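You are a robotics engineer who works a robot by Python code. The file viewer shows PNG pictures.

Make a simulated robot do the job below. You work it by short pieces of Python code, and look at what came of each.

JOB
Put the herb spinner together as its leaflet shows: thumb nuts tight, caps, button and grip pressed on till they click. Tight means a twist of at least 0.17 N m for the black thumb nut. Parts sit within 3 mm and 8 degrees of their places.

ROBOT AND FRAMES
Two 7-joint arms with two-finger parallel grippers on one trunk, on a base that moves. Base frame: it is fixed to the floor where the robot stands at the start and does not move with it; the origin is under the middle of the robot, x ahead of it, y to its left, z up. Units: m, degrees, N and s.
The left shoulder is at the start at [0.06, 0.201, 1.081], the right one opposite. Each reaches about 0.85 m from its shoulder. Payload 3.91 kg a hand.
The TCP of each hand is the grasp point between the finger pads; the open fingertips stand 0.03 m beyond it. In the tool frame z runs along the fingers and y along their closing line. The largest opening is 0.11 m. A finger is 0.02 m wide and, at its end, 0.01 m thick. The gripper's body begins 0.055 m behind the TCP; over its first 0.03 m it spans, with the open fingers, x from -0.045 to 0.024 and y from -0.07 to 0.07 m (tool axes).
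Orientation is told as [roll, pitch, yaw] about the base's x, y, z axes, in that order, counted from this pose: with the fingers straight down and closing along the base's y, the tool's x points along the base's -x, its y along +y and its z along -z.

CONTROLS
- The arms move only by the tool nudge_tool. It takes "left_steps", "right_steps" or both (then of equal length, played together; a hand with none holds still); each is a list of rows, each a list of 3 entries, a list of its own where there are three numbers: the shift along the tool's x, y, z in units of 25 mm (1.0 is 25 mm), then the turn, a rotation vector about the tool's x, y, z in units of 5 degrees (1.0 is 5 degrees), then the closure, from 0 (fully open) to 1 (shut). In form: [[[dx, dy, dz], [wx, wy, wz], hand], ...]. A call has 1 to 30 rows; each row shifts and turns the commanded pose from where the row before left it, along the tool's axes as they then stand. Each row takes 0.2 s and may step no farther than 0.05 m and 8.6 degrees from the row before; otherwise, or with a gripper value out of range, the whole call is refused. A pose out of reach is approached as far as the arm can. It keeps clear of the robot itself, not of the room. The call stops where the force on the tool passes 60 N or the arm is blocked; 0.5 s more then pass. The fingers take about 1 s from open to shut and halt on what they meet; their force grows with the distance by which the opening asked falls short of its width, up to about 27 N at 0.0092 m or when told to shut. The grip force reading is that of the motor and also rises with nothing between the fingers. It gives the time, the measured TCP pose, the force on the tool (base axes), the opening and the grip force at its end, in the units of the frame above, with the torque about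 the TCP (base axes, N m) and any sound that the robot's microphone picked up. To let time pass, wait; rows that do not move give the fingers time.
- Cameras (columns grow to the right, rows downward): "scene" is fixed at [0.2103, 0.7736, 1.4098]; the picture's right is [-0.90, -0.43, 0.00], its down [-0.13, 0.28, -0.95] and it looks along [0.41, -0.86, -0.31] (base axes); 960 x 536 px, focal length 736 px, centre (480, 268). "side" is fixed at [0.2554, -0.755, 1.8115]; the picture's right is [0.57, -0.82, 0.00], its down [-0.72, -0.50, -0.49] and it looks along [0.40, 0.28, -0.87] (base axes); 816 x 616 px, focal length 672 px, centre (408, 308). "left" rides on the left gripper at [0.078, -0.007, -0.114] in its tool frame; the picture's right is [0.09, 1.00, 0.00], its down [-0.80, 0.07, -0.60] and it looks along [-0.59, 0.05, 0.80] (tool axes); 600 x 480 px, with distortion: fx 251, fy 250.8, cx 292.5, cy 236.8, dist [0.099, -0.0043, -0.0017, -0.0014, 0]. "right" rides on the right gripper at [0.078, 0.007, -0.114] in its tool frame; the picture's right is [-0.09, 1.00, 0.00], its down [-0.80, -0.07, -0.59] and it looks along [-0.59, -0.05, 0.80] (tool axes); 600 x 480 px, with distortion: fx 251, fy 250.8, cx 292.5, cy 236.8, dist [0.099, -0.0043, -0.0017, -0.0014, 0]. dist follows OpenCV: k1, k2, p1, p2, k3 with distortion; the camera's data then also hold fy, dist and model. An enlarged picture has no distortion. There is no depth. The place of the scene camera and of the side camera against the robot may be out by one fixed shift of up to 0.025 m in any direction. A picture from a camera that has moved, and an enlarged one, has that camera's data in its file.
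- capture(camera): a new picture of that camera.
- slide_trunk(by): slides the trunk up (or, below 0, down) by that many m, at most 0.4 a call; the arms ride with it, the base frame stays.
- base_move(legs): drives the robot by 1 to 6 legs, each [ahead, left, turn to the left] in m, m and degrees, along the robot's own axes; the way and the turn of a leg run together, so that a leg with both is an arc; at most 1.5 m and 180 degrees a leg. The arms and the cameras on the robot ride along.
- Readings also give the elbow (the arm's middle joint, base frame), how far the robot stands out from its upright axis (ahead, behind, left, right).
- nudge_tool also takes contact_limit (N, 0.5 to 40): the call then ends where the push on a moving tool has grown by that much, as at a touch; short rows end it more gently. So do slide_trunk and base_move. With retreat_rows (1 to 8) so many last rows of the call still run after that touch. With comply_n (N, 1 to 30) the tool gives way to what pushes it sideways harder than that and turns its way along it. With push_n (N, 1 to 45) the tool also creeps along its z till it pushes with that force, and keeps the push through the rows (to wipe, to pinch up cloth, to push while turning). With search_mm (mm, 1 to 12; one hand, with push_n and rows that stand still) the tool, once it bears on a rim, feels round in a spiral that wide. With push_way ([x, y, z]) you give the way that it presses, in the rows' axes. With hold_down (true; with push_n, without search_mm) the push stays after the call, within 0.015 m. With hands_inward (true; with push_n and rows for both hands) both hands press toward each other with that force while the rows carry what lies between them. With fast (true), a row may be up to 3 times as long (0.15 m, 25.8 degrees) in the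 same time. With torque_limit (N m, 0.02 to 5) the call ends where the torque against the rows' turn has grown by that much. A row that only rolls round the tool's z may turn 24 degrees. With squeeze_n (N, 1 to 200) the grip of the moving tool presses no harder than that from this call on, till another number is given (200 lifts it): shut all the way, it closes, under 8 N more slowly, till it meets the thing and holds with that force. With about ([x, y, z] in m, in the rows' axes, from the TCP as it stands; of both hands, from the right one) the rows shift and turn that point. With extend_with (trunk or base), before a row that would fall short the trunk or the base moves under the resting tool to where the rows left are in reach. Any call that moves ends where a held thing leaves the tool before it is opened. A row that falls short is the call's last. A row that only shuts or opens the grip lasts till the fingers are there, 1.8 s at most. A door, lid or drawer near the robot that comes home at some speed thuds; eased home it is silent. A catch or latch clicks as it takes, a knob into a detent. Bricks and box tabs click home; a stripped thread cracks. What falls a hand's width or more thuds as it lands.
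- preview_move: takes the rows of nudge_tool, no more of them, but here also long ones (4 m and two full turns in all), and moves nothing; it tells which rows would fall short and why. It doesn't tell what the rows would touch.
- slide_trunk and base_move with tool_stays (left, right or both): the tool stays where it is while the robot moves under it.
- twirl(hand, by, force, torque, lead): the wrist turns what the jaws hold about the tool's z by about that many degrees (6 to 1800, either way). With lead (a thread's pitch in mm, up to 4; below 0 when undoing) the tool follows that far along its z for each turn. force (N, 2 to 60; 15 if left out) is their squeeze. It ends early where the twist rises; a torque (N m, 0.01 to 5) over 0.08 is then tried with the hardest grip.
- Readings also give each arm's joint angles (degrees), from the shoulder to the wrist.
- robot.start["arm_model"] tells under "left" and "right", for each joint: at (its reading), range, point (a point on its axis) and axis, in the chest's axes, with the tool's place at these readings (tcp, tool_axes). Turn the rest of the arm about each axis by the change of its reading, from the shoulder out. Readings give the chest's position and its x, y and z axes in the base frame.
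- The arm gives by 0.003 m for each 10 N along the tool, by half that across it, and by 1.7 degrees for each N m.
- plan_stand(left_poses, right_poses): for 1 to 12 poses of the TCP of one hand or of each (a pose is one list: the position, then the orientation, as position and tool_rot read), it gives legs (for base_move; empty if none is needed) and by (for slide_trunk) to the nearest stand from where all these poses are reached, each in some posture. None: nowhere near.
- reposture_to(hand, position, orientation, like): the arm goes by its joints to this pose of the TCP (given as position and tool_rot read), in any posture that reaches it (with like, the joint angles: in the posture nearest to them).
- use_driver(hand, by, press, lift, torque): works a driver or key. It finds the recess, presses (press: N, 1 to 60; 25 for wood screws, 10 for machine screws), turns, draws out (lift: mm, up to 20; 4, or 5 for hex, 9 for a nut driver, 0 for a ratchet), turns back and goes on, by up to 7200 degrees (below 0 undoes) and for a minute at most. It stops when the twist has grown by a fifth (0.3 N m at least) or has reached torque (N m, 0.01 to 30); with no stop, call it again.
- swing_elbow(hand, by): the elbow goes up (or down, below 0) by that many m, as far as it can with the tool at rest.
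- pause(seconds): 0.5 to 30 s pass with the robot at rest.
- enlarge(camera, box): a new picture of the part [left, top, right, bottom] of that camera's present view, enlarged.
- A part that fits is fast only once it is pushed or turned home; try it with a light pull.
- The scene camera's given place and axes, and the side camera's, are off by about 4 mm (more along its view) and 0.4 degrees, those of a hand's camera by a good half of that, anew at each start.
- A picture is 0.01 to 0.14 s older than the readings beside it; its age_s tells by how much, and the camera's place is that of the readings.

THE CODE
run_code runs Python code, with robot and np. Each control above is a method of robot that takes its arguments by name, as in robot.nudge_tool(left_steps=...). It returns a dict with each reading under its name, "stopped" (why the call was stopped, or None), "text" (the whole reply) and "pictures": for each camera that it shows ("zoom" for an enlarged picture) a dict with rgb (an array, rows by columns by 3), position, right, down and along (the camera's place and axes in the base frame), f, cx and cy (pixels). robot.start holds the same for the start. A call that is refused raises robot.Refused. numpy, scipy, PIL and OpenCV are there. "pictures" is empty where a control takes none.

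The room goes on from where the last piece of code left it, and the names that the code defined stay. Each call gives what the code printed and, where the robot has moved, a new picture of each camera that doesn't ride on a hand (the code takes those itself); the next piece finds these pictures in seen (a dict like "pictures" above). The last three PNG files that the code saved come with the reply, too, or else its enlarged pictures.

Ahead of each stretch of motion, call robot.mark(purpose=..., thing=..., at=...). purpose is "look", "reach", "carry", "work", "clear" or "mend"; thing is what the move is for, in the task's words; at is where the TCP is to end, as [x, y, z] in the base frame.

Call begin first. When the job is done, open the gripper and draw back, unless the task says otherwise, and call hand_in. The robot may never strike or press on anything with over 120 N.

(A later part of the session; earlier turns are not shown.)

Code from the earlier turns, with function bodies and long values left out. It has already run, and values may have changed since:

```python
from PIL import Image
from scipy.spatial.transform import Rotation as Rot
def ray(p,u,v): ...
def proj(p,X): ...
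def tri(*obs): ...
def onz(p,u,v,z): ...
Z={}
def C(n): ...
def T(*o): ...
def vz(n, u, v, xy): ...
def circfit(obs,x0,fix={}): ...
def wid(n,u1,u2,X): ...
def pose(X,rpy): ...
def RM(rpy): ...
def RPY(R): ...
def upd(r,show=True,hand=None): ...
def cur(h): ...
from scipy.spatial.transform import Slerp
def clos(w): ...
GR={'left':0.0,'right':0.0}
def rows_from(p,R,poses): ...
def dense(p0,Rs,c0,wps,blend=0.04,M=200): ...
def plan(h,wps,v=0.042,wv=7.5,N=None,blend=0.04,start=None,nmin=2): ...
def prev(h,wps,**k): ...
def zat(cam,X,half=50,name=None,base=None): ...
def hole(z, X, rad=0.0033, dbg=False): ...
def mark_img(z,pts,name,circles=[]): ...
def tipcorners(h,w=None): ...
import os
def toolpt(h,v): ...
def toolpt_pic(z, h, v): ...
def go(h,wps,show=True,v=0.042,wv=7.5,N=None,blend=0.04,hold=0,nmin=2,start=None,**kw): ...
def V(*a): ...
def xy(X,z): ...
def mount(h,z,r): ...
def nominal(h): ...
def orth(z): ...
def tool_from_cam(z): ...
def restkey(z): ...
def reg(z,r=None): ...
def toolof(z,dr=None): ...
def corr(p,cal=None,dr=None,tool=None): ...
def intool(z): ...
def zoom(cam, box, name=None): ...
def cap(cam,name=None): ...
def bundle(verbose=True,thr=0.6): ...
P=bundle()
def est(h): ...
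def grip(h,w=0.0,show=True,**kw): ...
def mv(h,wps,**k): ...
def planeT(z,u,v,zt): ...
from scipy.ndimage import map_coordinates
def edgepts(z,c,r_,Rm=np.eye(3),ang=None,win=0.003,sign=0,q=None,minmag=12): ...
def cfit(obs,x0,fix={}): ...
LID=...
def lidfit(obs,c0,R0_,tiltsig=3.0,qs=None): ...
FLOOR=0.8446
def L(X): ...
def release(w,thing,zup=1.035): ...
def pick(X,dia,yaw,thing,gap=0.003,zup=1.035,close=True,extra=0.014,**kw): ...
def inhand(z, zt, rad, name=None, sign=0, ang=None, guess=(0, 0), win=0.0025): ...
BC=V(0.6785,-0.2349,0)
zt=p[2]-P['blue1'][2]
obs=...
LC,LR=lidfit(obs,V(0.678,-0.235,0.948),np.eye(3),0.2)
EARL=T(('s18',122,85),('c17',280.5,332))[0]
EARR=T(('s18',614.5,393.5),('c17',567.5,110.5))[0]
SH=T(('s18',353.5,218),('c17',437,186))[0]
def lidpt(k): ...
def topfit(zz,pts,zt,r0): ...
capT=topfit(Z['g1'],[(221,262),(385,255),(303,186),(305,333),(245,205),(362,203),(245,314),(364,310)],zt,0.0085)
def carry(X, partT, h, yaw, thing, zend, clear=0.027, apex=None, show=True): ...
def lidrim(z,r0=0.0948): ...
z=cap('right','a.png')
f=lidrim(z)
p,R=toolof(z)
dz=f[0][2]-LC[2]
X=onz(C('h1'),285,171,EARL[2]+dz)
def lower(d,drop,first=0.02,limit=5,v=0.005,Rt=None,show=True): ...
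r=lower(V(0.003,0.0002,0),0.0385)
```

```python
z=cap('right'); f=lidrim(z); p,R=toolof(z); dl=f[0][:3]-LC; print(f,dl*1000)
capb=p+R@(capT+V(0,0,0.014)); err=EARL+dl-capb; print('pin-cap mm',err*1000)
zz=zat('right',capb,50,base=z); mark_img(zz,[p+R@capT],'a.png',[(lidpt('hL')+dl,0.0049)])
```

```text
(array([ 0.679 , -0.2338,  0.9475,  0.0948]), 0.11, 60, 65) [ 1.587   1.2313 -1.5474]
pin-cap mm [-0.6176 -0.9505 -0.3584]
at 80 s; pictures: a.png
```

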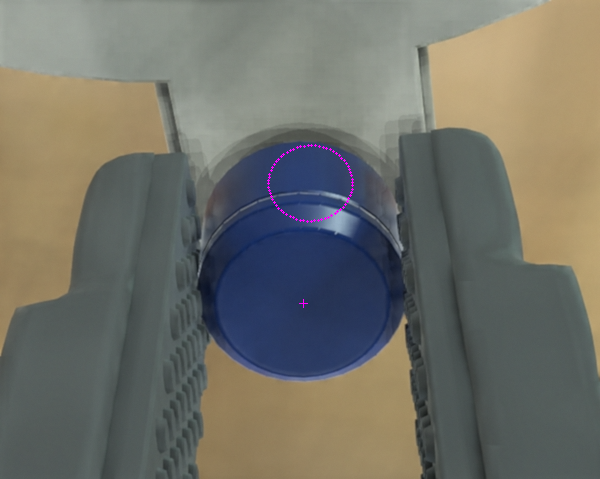

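```python
def brief(r):
    keep=[l for l in r['text'].split('\n') if not any(l.startswith(s) for s in ('left_','right_joint','right_elbow','trunk','robot x','stands','chest','stops so far','right joints','left joints'))]
    print(' | '.join(keep))
def shift(d,Rt=None,**kw):
    p,R=est('right'); rows=rows_from(p,R,[(p+d,R if Rt is None else Rt,GR['right'])]); return upd(robot.nudge_tool(right_steps=rows,**kw),False)
def press(F,n=6,**kw):
    p,R=est('right')
    r=upd(robot.nudge_tool(right_steps=[[[0,0,0],[0,0,0],GR['right']]]*n,push_n=F,**kw),False); brief(r)
    p2,R2=est('right'); print('went',np.round((p2-p)*1000,1),p2); return r
robot.mark(purpose="work",thing="blue cap",at=L(xy(p,0.980)))
shift(V(-0.0008,-0.0006,0))
r=press(16,search_mm=2)
zoom('scene',[425,315,525,385],'b.png');
```

```text
time: 98.1 | right_position: [0.6819, -0.1289, 0.9827] | right_tool_rot: [-0.4, -0.3, 84.8] | right_ft_force: [1.0, 4.0, 8.1] | right_mean force: [-0.64, 2.67, 7.59] | right_moment: [0.12, 0.01, -0.01] | right_grip_width: 0.021 | right_grip_force: 27.0 | the right tool went since the first touch: [-0.0004, -0.0004, 0.0]
went [-1.4 -1.1 -8.7] [ 0.6818 -0.1288  0.9828]
at 98 s; pictures: scene, side, b.png
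```

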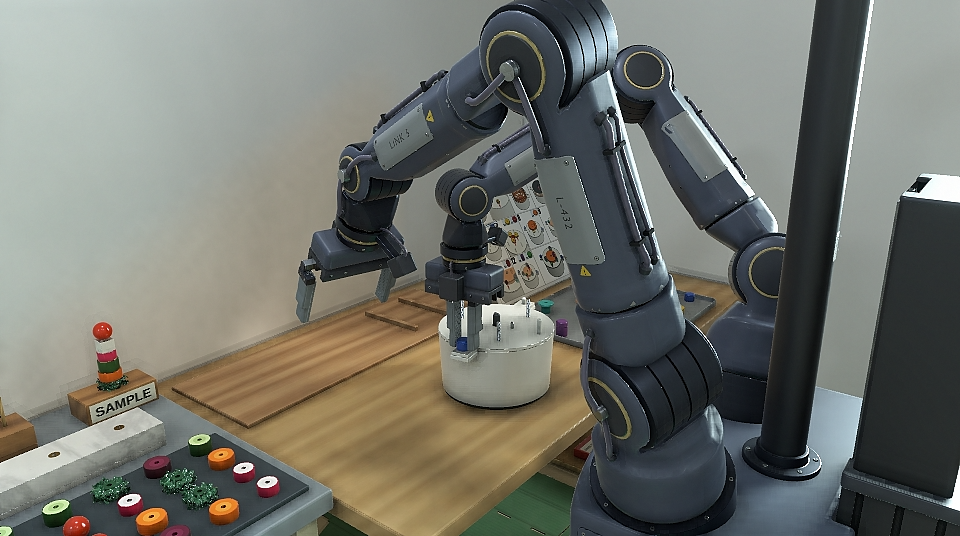

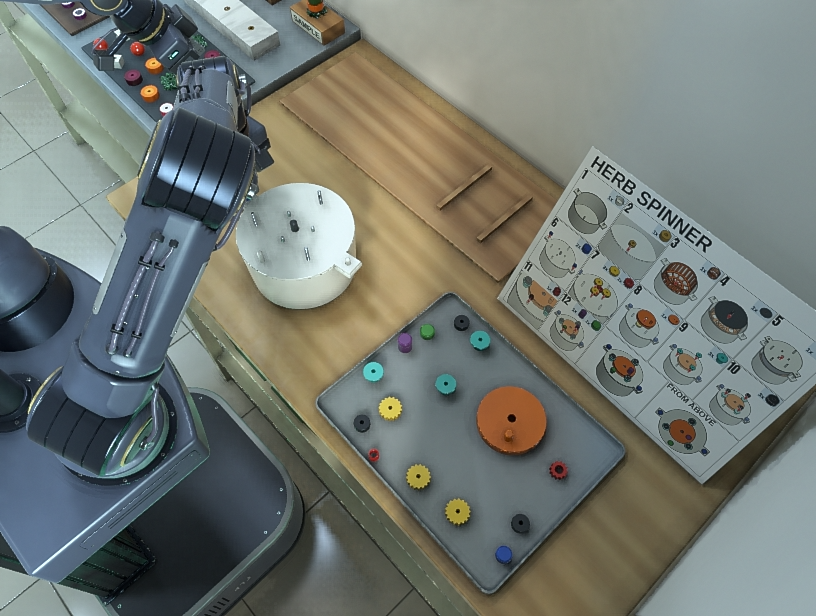

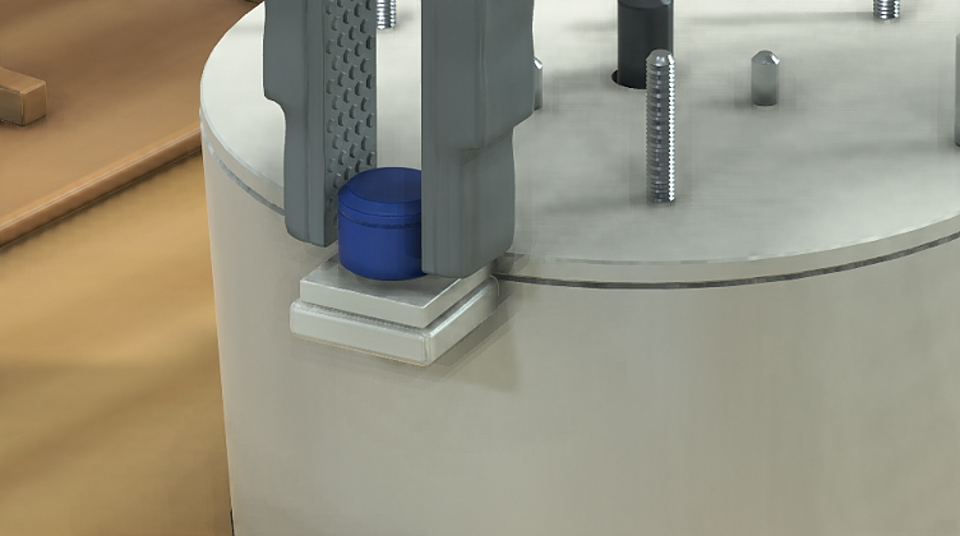

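```python
p,R=est('right')
rows=rows_from(p,R,[(p+V(0,0.0005,0),R,1.0)])+[[[0,0,0],[0,0,0],1.0]]*6
r=upd(robot.nudge_tool(right_steps=rows,push_n=16),False); brief(r); print((est('right')[0]-p)*1000)
zoom('scene',[425,315,565,415],'b.png');
```

```text
time: 99.7 | right_position: [0.6814, -0.1283, 0.9819] | right_tool_rot: [-0.2, -0.6, 84.7] | right_ft_force: [-2.2, 5.6, 14.9] | right_mean force: [-0.98, 4.83, 14.73] | right_moment: [0.15, 0.06, -0.06] | right_grip_width: 0.021 | right_grip_force: 27.1 | heard: snap
[ 0.1054  0.2156 -0.8554]
at 100 s; pictures: scene, side, b.png
```

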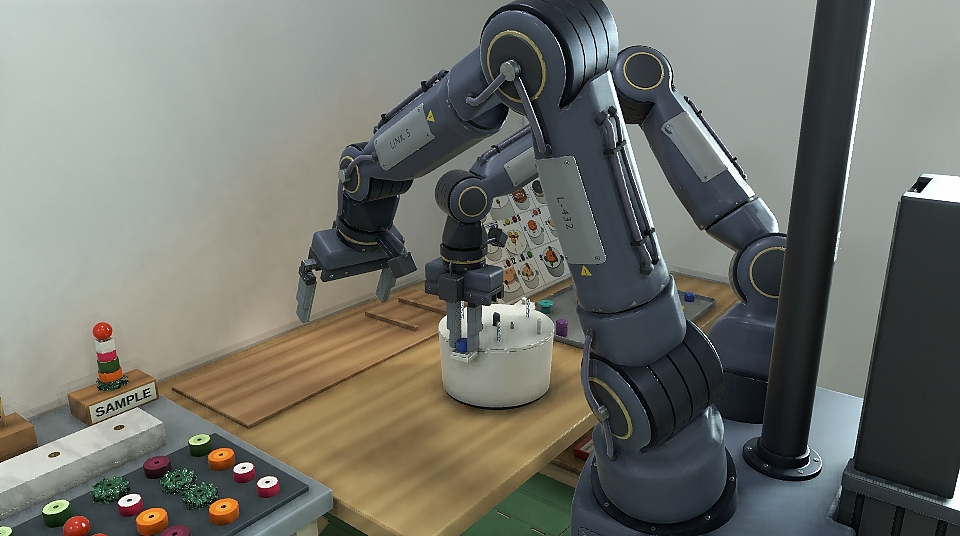

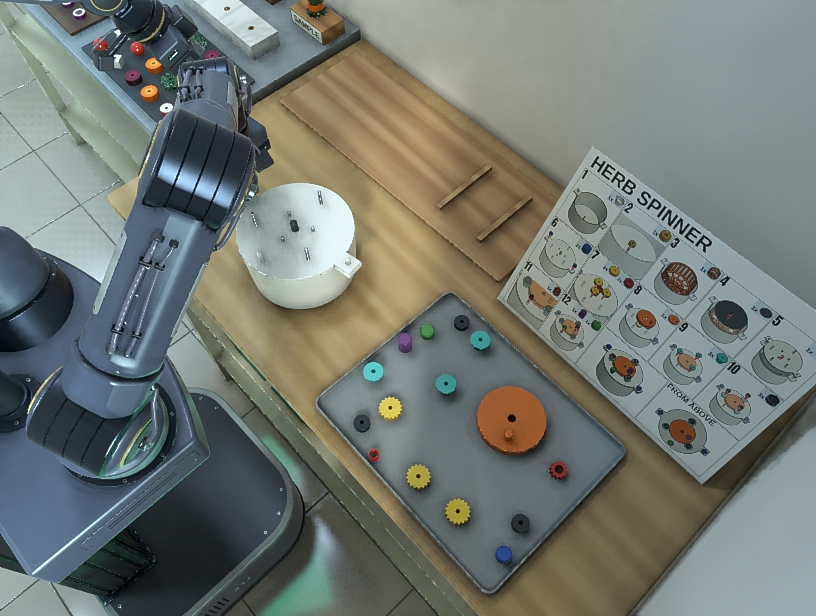

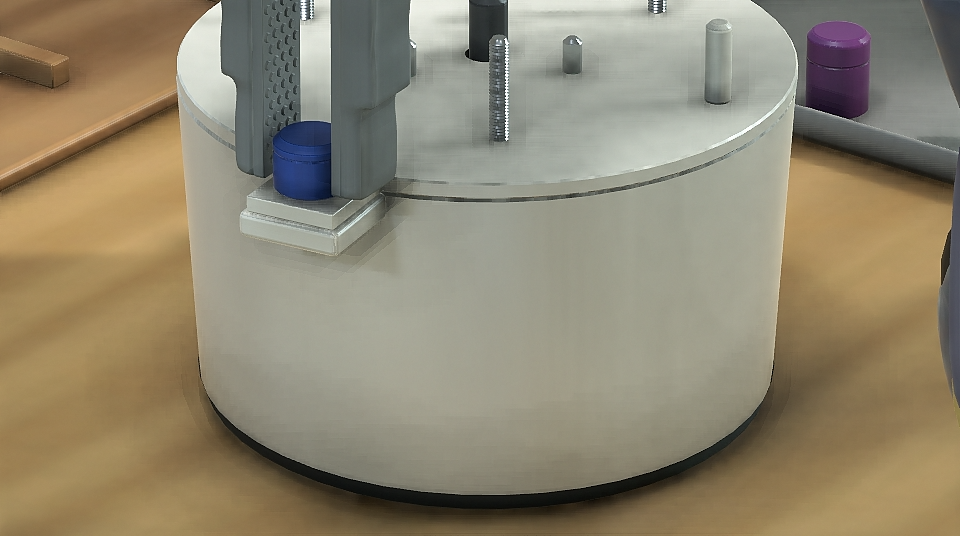

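```python
def tug(Fnow,pull=2.5):
    p,R=est('right'); d=(Fnow+pull)*0.0003; c=GR['right']
    rows=rows_from(p,R,[(p+V(0,0,d/2),R,c),(p+V(0,0,d),R,c)])+[[[0,0,0],[0,0,0],c]]*3
    r=upd(robot.nudge_tool(right_steps=rows),False); print('pull: mean F',r.get('right_mean force'),'went',np.round((est('right')[0]-p)*1000,1),r.get('heard')); return r
r=tug(14.8)
```

```text
pull: mean F [0.67, 5.1, 3.25] went [-0.2  0.3  0.4] None
at 101 s; pictures: scene, side
```

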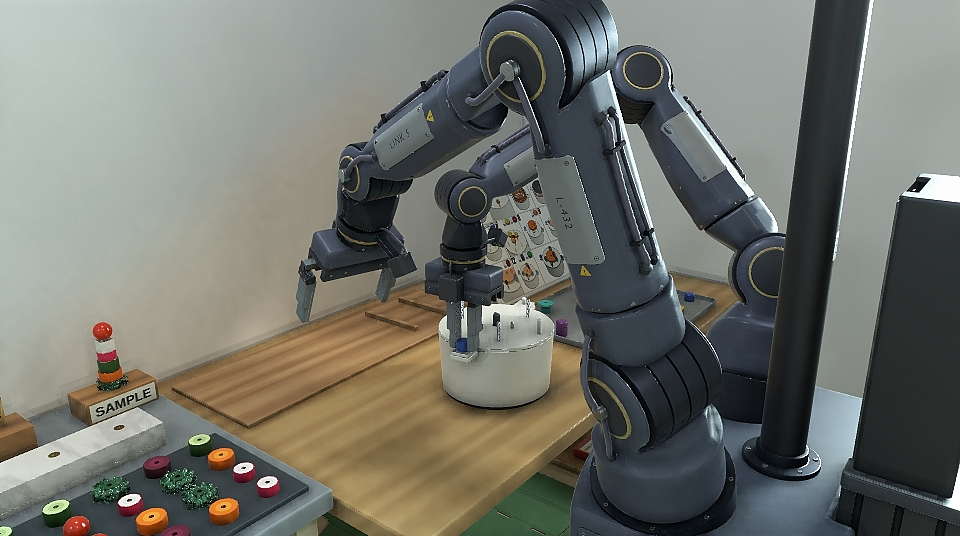

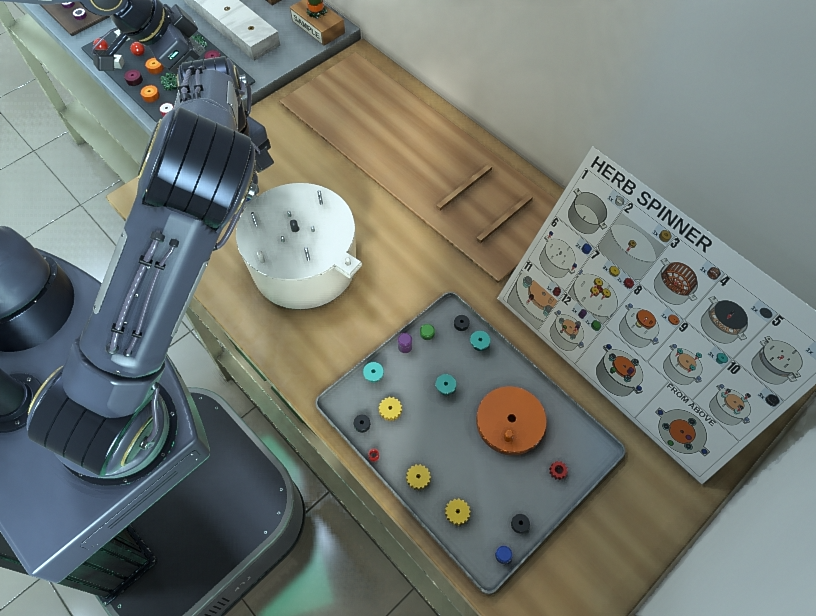

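```python
def tug(Fnow,pull=2.5):
    Fnow=np.array(Fnow,float); p,R=est('right'); d=V(Fnow[0]*0.00017,Fnow[1]*0.00017,(Fnow[2]+pull)*0.00042); c=GR['right']
    rows=rows_from(p,R,[(p+d/2,R,c),(p+d,R,c)])+[[[0,0,0],[0,0,0],c]]*3
    r=upd(robot.nudge_tool(right_steps=rows),False); print('pull: mean F',r.get('right_mean force'),'went',np.round((est('right')[0]-p)*1000,1),r.get('heard')); return r
SHR=V(0.272,-0.289,0)
def comp(p,g,k=0.4):
    # the arm ends about 0.4 degrees of swing beyond its aim after a long reversed sweep
    a=np.sign(np.cross(xy(p-SHR,0),xy(g-SHR,0))[2]); return -np.radians(k)*a*np.cross(V(0,0,1),xy(g-SHR,0))
def pick(X,dia,yaw,thing,gap=0.003,zup=1.035,close=True,extra=0.014,**kw):
    p,R=est('right'); g=xy(X,FLOOR+gap+0.0305); robot.mark(purpose="reach",thing=thing,at=L(g))
    g=g+comp(p,g); d=xy(g-p,0); Ld=np.linalg.norm(d); u=d/Ld
    Rg=RM([0,0,yaw]); c=clos(dia+extra); S=Slerp([0,1],Rot.from_matrix([R,Rg])); s=0
    for s_ in np.arange(0,Ld-0.03,0.005):
        if np.linalg.norm((p+u*s_-BC)[:2])<0.17: s=s_
    s=max(s,0.4*Ld)
    wps=[(xy(p,zup),None,None,0.025),(xy(p+u*s,zup),S(0.6).as_matrix(),(GR['right']+c)/2,0.07),(xy(g,0.94),Rg,c,0.025),(g,None)]
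    r=mv('right',wps,show=False); p,R=est('right'); print('at',p,'off mm',np.round((p-xy(X,g[2]))*1000,1),r['stopped'],'F',r['right_ft_force'],'yaw',r['right_tool_rot'][2],'q7',r['right_joint angles'][6])
    if close: r=grip('right',show=False,**kw); print('width',r['right_grip_width'],'gf',r['right_grip_force'],'F',r['right_ft_force'])
    z=cap('right'); p,R=toolof(z); zt=p[2]-X[2]
    zz=zat('right',p+R@V(0,0,zt),50,base=z); mark_img(zz,[p+R@V(0,0,zt)],'a.png'); print('zt',zt); return zz,zt
def carry(X,partT,h,yaw,thing,zend,clear=0.027,apex=None):
    p,R=est('right'); Rg=RM([0,0,yaw]); bot=partT+V(0,0,h); t=X+OFF+V(0,0,clear)-Rg@bot
    apex=max(t[2]+0.025,1.035) if apex is None else apex
    robot.mark(purpose="carry",thing=thing,at=L(xy(t,zend+bot[2])))
    t=t+comp(p,t); d=xy(t-p,0); Ld=np.linalg.norm(d); u=d/Ld; s=0
    while s<Ld-0.03 and np.linalg.norm((p+u*s-BC)[:2])>0.19: s+=0.005
    s=min(s,0.55*Ld); S=Slerp([0,1],Rot.from_matrix([R,Rg]))
    wps=[(xy(p,0.935),None,None,0.025),(xy(p+u*s,apex),S(0.55).as_matrix(),None,0.06),(xy(t,apex),Rg,None,0.012),(t,None)]
    r=mv('right',wps,v=0.04,show=False); z=cap('right'); p,R=toolof(z)
    f=lidrim(z); dl=f[0][:3]-LC; print(r['stopped'],'w',r['right_grip_width'],'rot',r['right_tool_rot'],'q7',r['right_joint angles'][6],'lid fit',np.round(dl*1000,1),f[1:])
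    print('pin-part mm',np.round((X+dl-(p+R@bot))*1000,1))
    zz=zat('right',(X+dl+p+R@partT)/2,50,base=z); mark_img(zz,[X+dl,p+R@partT],'a.png'); return zz,dl,p+R@bot
OFF=V(0.001,0.001,-0.001)
r=tug([0.67,5.1,3.25])
if r['right_mean force'][2]<-1.0:
    release(0.032,"blue cap")
    Z['g2'],zt=pick(P['blue2'],0.022,77.4,"blue cap",gap=0.0035,extra=0.012)
    Z['s20']=zoom('side',[225,175,385,305],'b.png'); Z['c20']=zoom('scene',[425,275,585,385],'c.png')
```

```text
pull: mean F [-0.34, 3.75, -1.63] went [0.8 0.4 0.6] None
at [ 0.4643 -0.7606  0.8793] off mm [5.6 2.5 0.7] None F [0.0, -1.0, -0.8] yaw 77.4 q7 -135.9
width 0.0212 gf 27.3 F [-0.2, 0.0, 0.4]
zt 0.020101947599469705
at 109 s; pictures: scene, side, a.png, b.png, c.png
```

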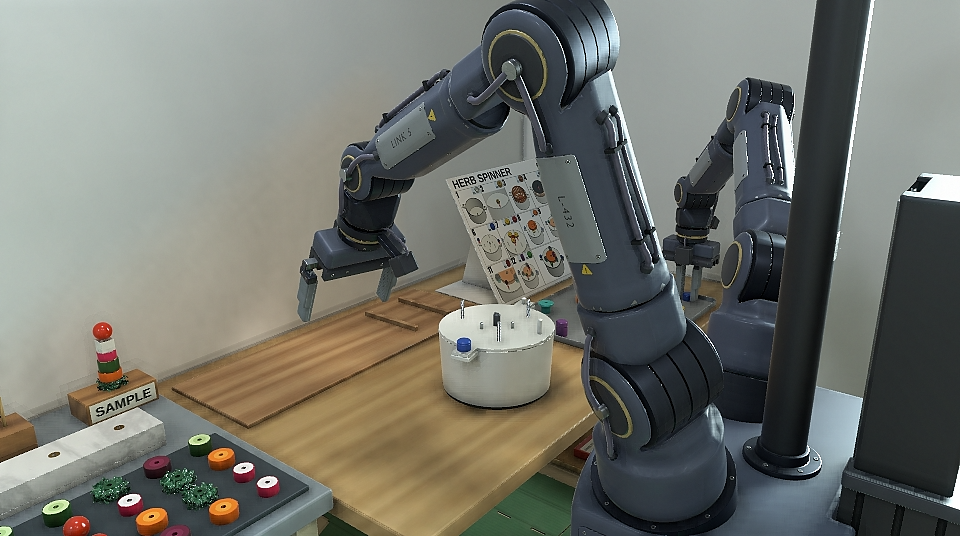

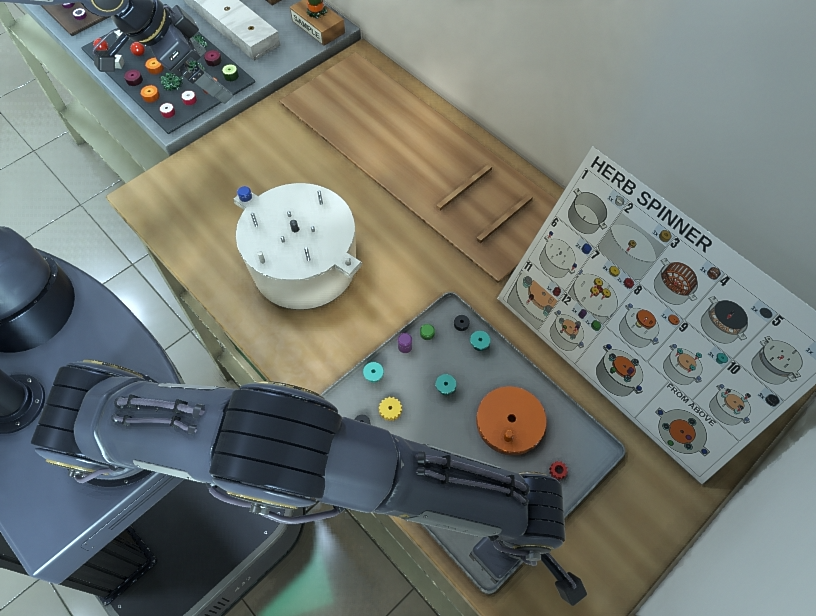

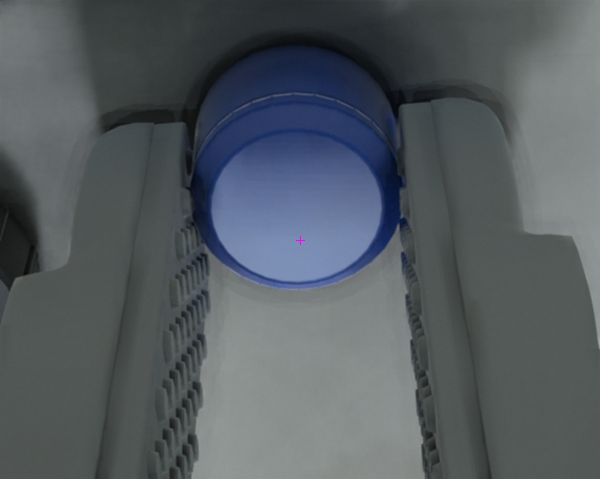

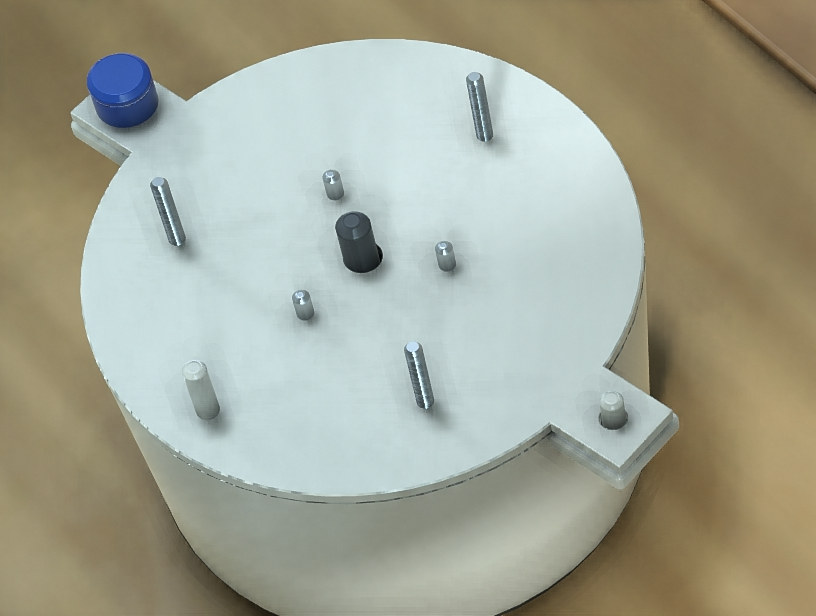

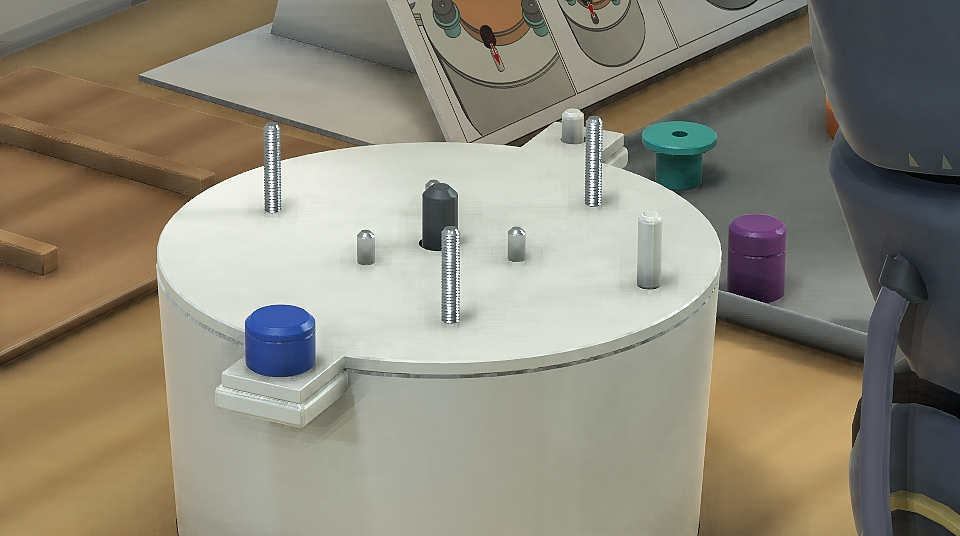

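```python
def comp(p,g,k=0): return np.zeros(3)
obs=[('c20','studA',450.5,228.5),('c20','studB',272,124.5),('c20','studC',594.5,118),('c20','pinA',516.5,228.5),('c20','pinB',365.5,231.5),('c20','pinC',433,182),('c20','post',650.5,214),
     ('s20','studB',475,76.5),('s20','studC',413,346.5),('s20','studA',158.5,182.5),('s20','pinC',443.5,245),('s20','pinB',331,174),('s20','pinA',301,294),('s20','post',194,367.5)]
LC,LR=lidfit(obs,LC,np.eye(3),0.2)
EARR=T(('s20',611.5,397.5),('c20',572.5,111.5))[0]; SH=T(('s20',351.5,220),('c20',439.5,186))[0]; print(EARR,SH)
capT=topfit(Z['g2'],[(211,210),(381,202),(296,131),(298,282),(236,153),(356,150),(238,262),(359,257)],zt,0.0085)
Z['h2'],dl,bot=carry(EARR,capT,0.014,80,"blue cap",0.948,clear=0.025)
```

```text
lid [ 0.6767 -0.2352  0.9488] [ 0.04  0.07 -1.93] res [-0.1 -0.1 -0.3 -0.  -0.4  0.  -0.2 -0.2 -0.1 -0.1  0.1 -0.3  0.   0.1 -0.3  0.2 -0.1  0.1  0.3 -0.  -0.   0.2 -0.   0.1 -0.   0.2 -0.2  0.3]
[ 0.6735 -0.3437  0.9598] [ 0.6761 -0.2348  0.9701]
in hand (array([ 0.0037, -0.    ,  0.0201,  0.0087]), 0.05, 8, 8)
None w 0.0212 rot [0.1, 0.4, 80.2] q7 -61.8 lid fit [ 1.6  0.2 -1.5] (0.21, 61, 68)
pin-part mm [  1.   -0.4 -23.3]
at 113 s; pictures: scene, side, a.png
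```

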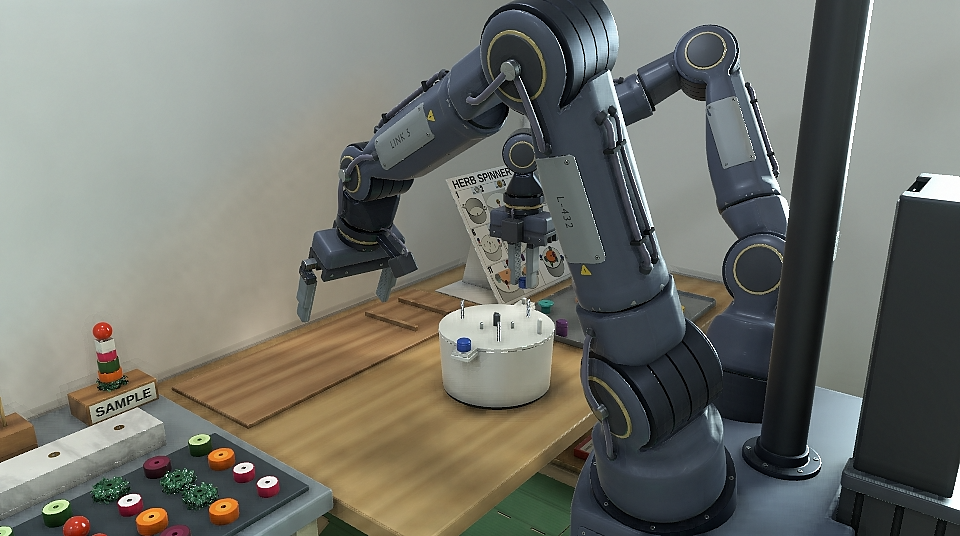

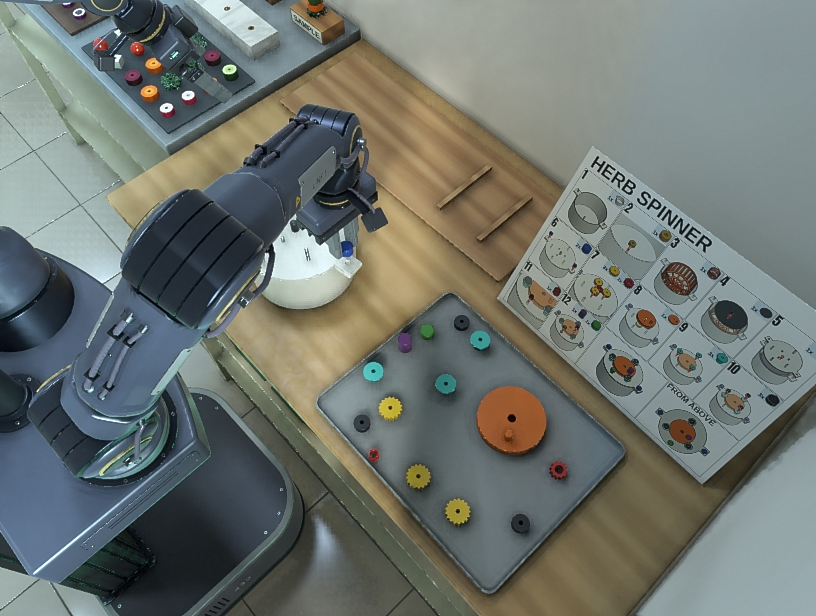

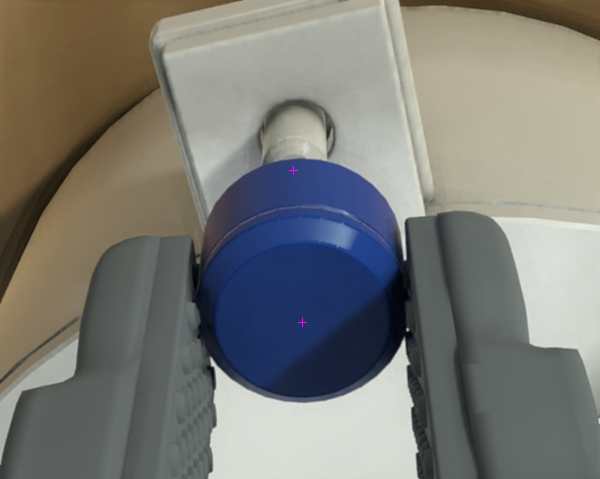

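```python
def where(X,partT,h):
    z=cap('right'); f=lidrim(z); p,R=toolof(z); dl=f[0][:3]-LC; e=X+dl-(p+R@(partT+V(0,0,h)))
    print('lid fit',np.round(dl*1000,1),f[1:],'pin tip - part bottom mm',np.round(e*1000,1)); return e
r=lower(V(0.0003,-0.0005,0),0.035,first=0.017)
e=where(EARR,capT,0.014)
zoom('side',[315,225,385,285],'b.png');
```

```text
went [ -1.   -2.1 -20. ] aim [ 0.3 -0.5] 35.0 F [-0.7, 0.6, 1.3] M [-0.03, 0.0, -0.01] stop: stopped in row 7 (right hand): the force on the tool changed []
lid fit [ 1.  -0.2 -0.7] (0.25, 31, 42) pin tip - part bottom mm [ 1.4  1.4 -2.4]
at 115 s; pictures: scene, side, b.png
```

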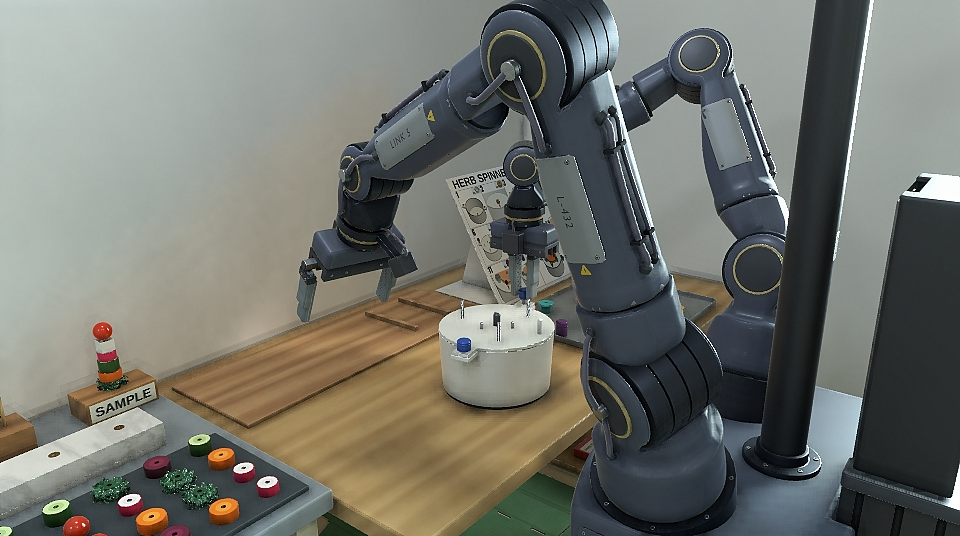

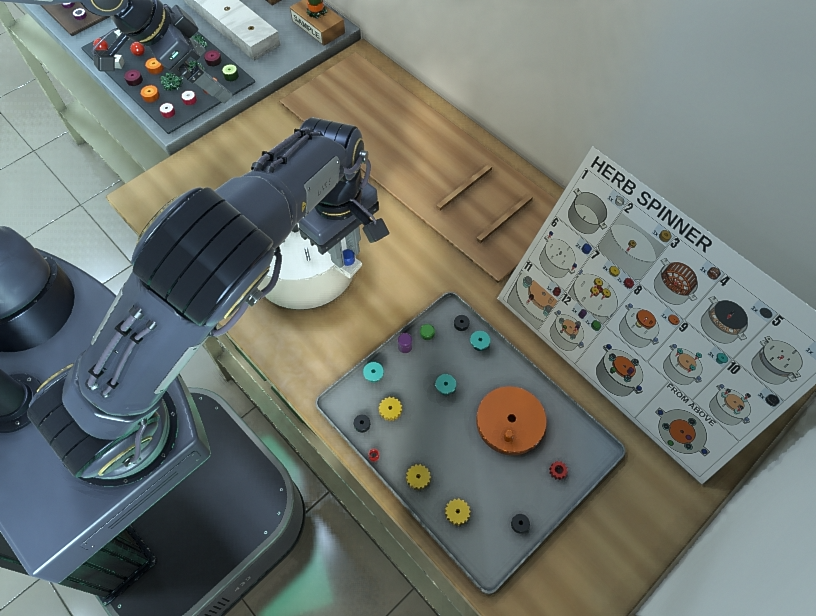

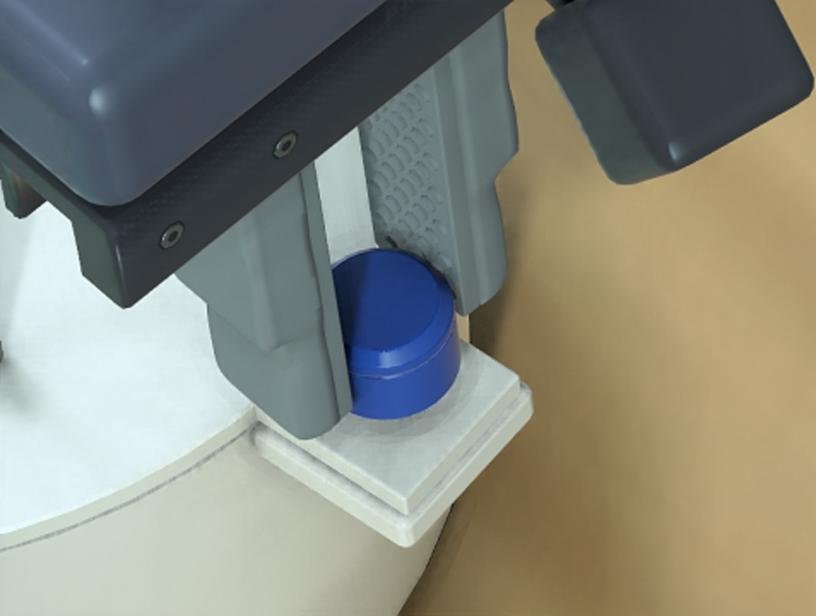

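```python
Z['s21']=zoom('side',[315,225,385,285]); Z['c21']=zoom('scene',[495,275,555,315],'a.png')
for zc in (0.9743,):
    print(cfit([(C('s21'),[(382,250),(443,298),(385,350),(425,264),(428,335),(350,258),(352,343)])],[0.6735,-0.3437,zc,0.0088],{'z':zc}))
print(EARR)
```

```text
(array([ 0.6732, -0.3447,  0.9743,  0.0089]), 0.19, 7, 7)
[ 0.6735 -0.3437  0.9598]
at 115 s; pictures: a.png
```

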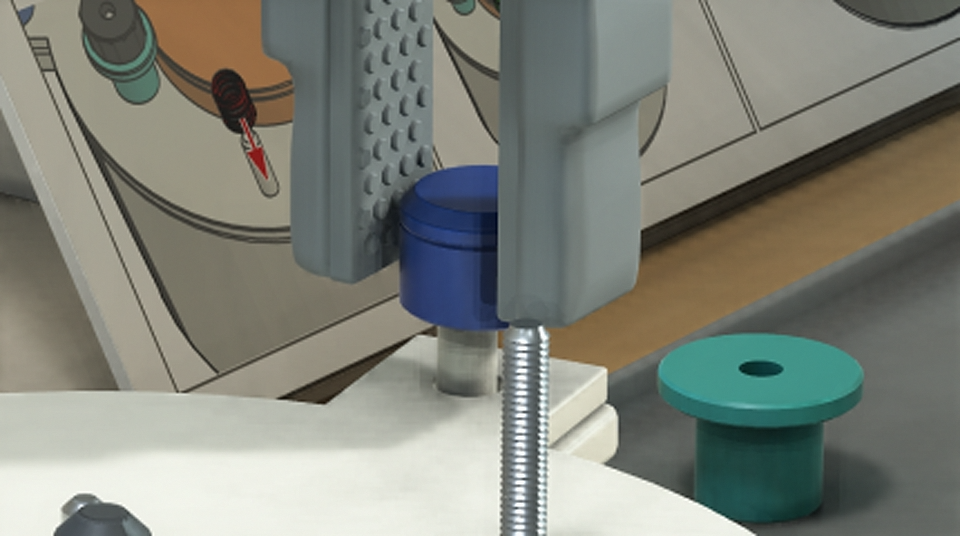

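```python
def shift_lower(d,drop,limit=5,Rt=None,step=0.004):
    p,R=est('right'); t=p+xy(d,0); Rt=R if Rt is None else Rt; c=GR['right']
    ds=list(np.arange(0.002,drop-0.0005,step))+[drop]
    rows=rows_from(p,R,[(t,Rt,c)]+[(t+V(0,0,-s),Rt,c) for s in ds])
    r=upd(robot.nudge_tool(right_steps=rows,contact_limit=limit),False)
    p2,R2=est('right'); print('went',np.round((p2-p)*1000,1),'F',r['right_ft_force'],'M',r['right_moment'],'stop:',(r['stopped'] or '')[:20],r.get('heard')); return r
r=shift_lower(V(0.0014,0.0014,0),0.011)
zoom('scene',[495,275,555,315],'a.png');
```

```text
went [  0.8   1.8 -10.3] F [1.3, -1.2, 2.5] M [-0.03, -0.03, 0.02] stop: stopped in row 5 (ri None
at 117 s; pictures: scene, side, a.png
```

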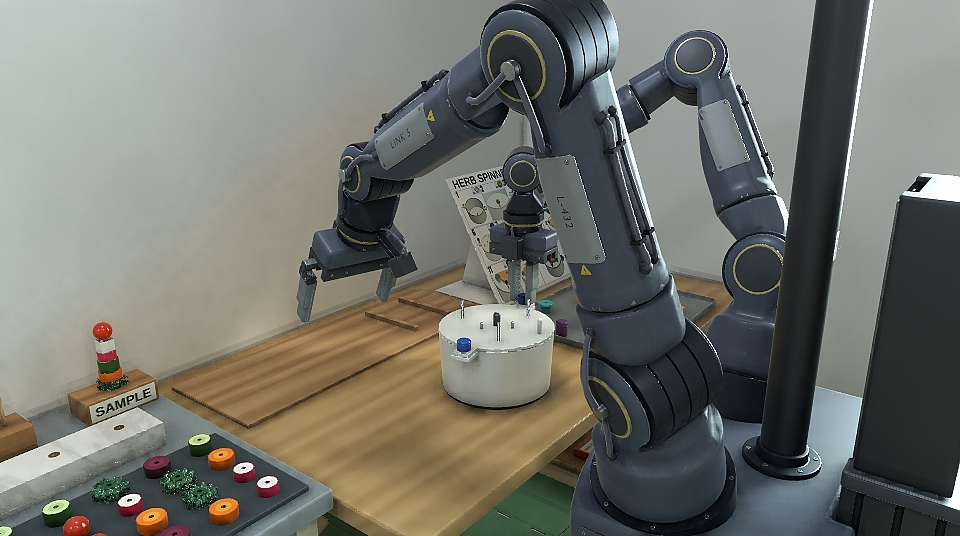

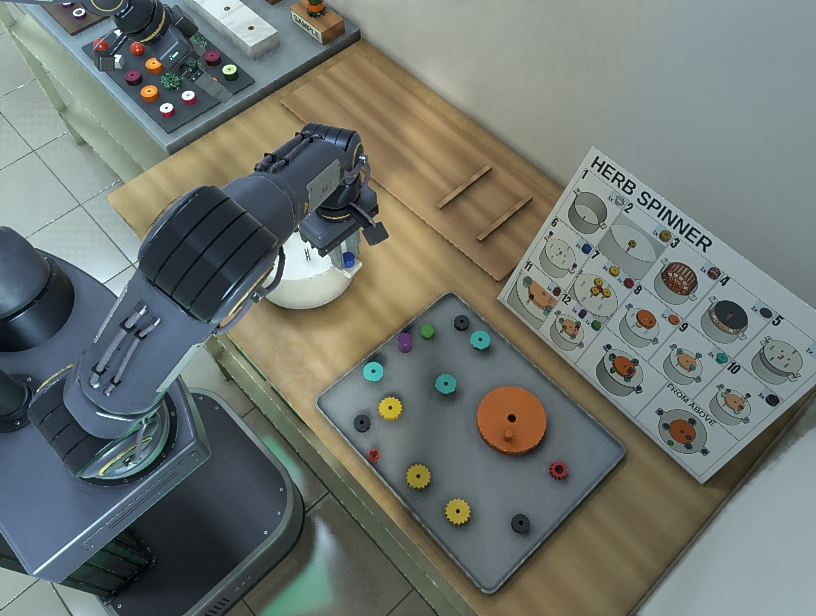

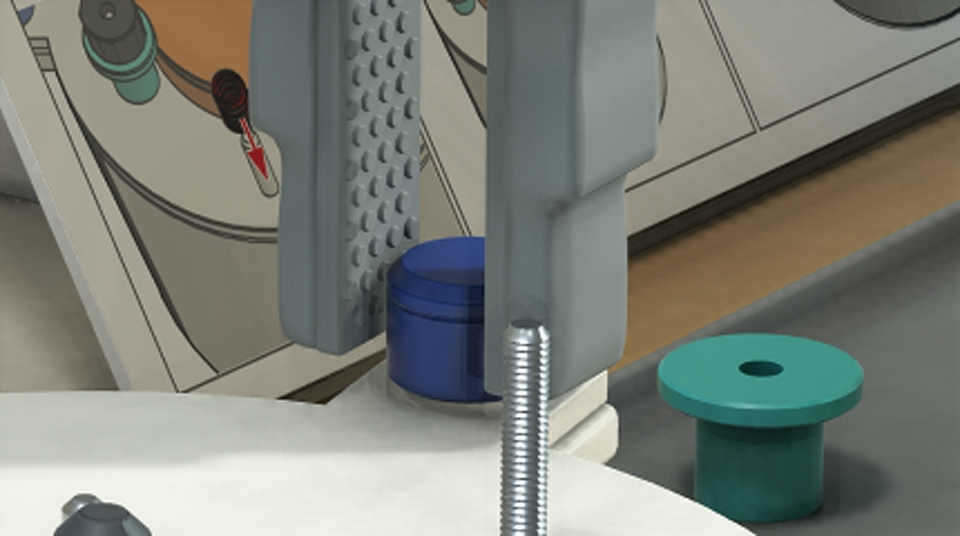

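```python
p,R=est('right'); robot.mark(purpose="work",thing="blue cap",at=L(p-V(0,0,0.002)))
r=press(16,n=6)
if r.get('heard'):
    r=tug(r['right_ft_force'])
def teeth(z,c,rr,N,key):
    q=corr(z); a=np.radians(np.arange(0,360,1.)); uv=proj(q,c+rr*np.stack([np.cos(a),np.sin(a),0*a],1)); im=z['rgb'].astype(np.float32)
    v=np.stack([map_coordinates(im[...,k],[uv[:,1],uv[:,0]],order=1) for k in range(3)],1); s=key(v)
    F=np.fft.fft(s-s.mean()); n=8+np.argmax(np.abs(F[8:30])); return n,(np.degrees(-np.angle(F[N]))/N)%(360/N)
ims=[]; S=cap('side'); PH={}
for k,N,rr in [('sun',12,0.0125),('gear1',18,0.0175),('gear2',18,0.0175),('gear3',18,0.0175)]:
    z=zat('side',P[k],26,base=S); h=hole(z,P[k],0.0066 if k=='sun' else 0.0034); c=onz(corr(z),h[0],h[1],P[k][2]) if k!='sun' else P[k]
    n,ph=teeth(z,c,rr,N,(lambda v:v[:,0]) ); PH[k]=ph; print(k,n,ph,c-P[k])
    a=np.radians(ph+np.arange(N)*360/N); mark_img(z,[c+(rr+0.001)*V(np.cos(t_),np.sin(t_),0) for t_ in a],'t.png'); ims.append(np.array(Image.open('t.png'))[100:516,200:616])
os.remove('t.png'); Image.fromarray(np.vstack([np.hstack(ims[:2]),np.hstack(ims[2:])])).save('a.png')
```

```text
time: 118.2 | right_position: [0.6754, -0.3389, 0.9848] | right_tool_rot: [-0.1, 0.7, 80.2] | right_ft_force: [-1.5, -1.0, 17.0] | right_mean force: [0.0, -1.49, 12.56] | right_moment: [-0.11, 0.05, 0.02] | right_grip_width: 0.0212 | right_grip_force: 26.7 | heard: snap
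went [ 0.7  0.4 -1.2] [ 0.6752 -0.3391  0.9841]
pull: mean F [0.71, 1.04, -4.33] went [-1.5  0.   1.5] None
sun 12 14.8562355 [0. 0. 0.]
gear1 17 19.434294 [-0.0003 -0.0001  0.    ]
gear2 17 5.0439935 [-0.0003 -0.0001  0.    ]
gear3 17 18.37005 [-0.0003 -0.0001  0.    ]
at 119 s; pictures: scene, side, a.png
```

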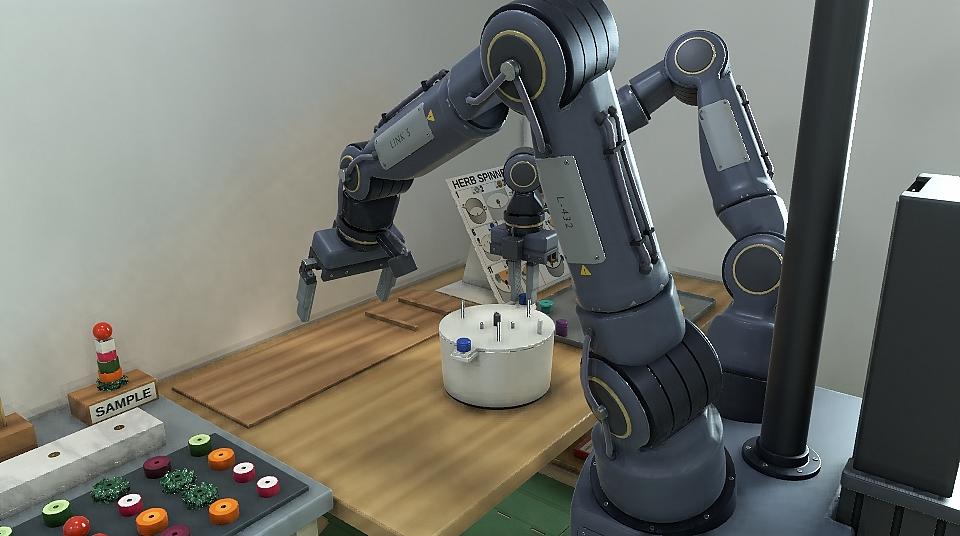

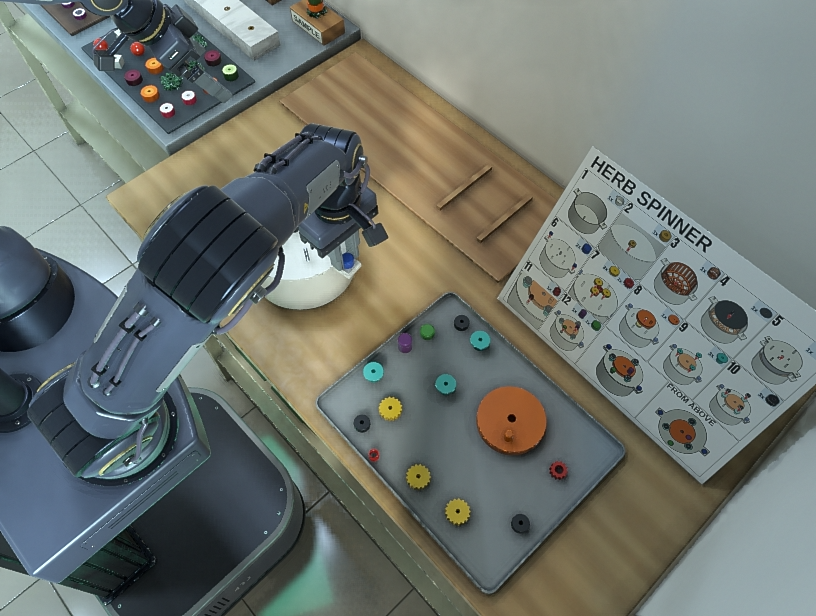

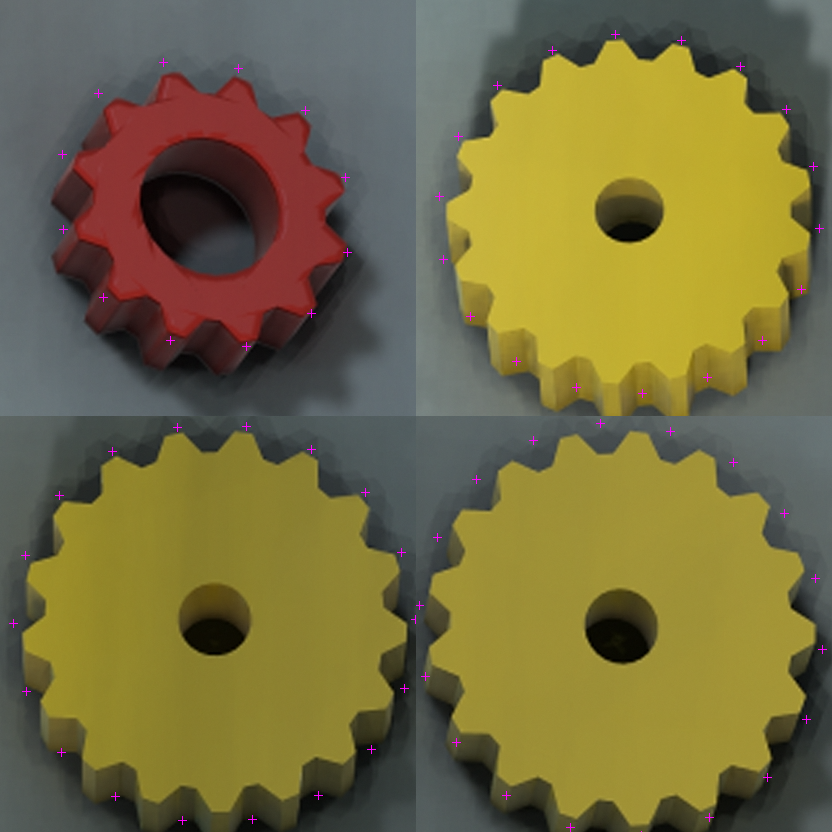

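```python
for k in ['gear1','gear2','gear3']:
    z=zat('side',P[k],26,base=S); h=hole(z,P[k]); c=onz(corr(z),h[0],h[1],P[k][2]); PH[k]=teeth(z,c,0.0171,17,lambda v:v[:,0])[1]
print(PH)
def release(w,thing,zup=1.035,d=V(0,0,0)):
    p,R=est('right'); robot.mark(purpose="clear",thing=thing,at=L(xy(p,zup))); c=clos(w)
    rows=rows_from(p,R,[(p+d,R,GR['right'])]) if np.linalg.norm(d)>0 else []
    r=robot.nudge_tool(right_steps=rows+[[[0,0,0],[0,0,0],c]]); GR['right']=c; return upd(r,False)
release(0.032,"blue cap",d=V(0,0,-0.002))
Z['g3'],zt=pick(P['sun'],0.027,60,"red gear",gap=0.005)
Z['s22']=zoom('side',[225,175,385,305],'b.png'); Z['c22']=zoom('scene',[425,275,585,385],'c.png')
```

```text
{'sun': np.float32(14.8562355), 'gear1': np.float32(18.627892), 'gear2': np.float32(4.2610593), 'gear3': np.float32(6.0840974)}
at [ 0.6071 -0.7682  0.8796] off mm [ 2.1  0.3 -0.5] None F [-0.2, 0.5, 0.7] yaw 59.8 q7 -106.0
width 0.0216 gf 27.4 F [0.2, -0.6, -0.7]
zt 0.022329342383311634
at 125 s; pictures: scene, side, a.png, b.png, c.png
```

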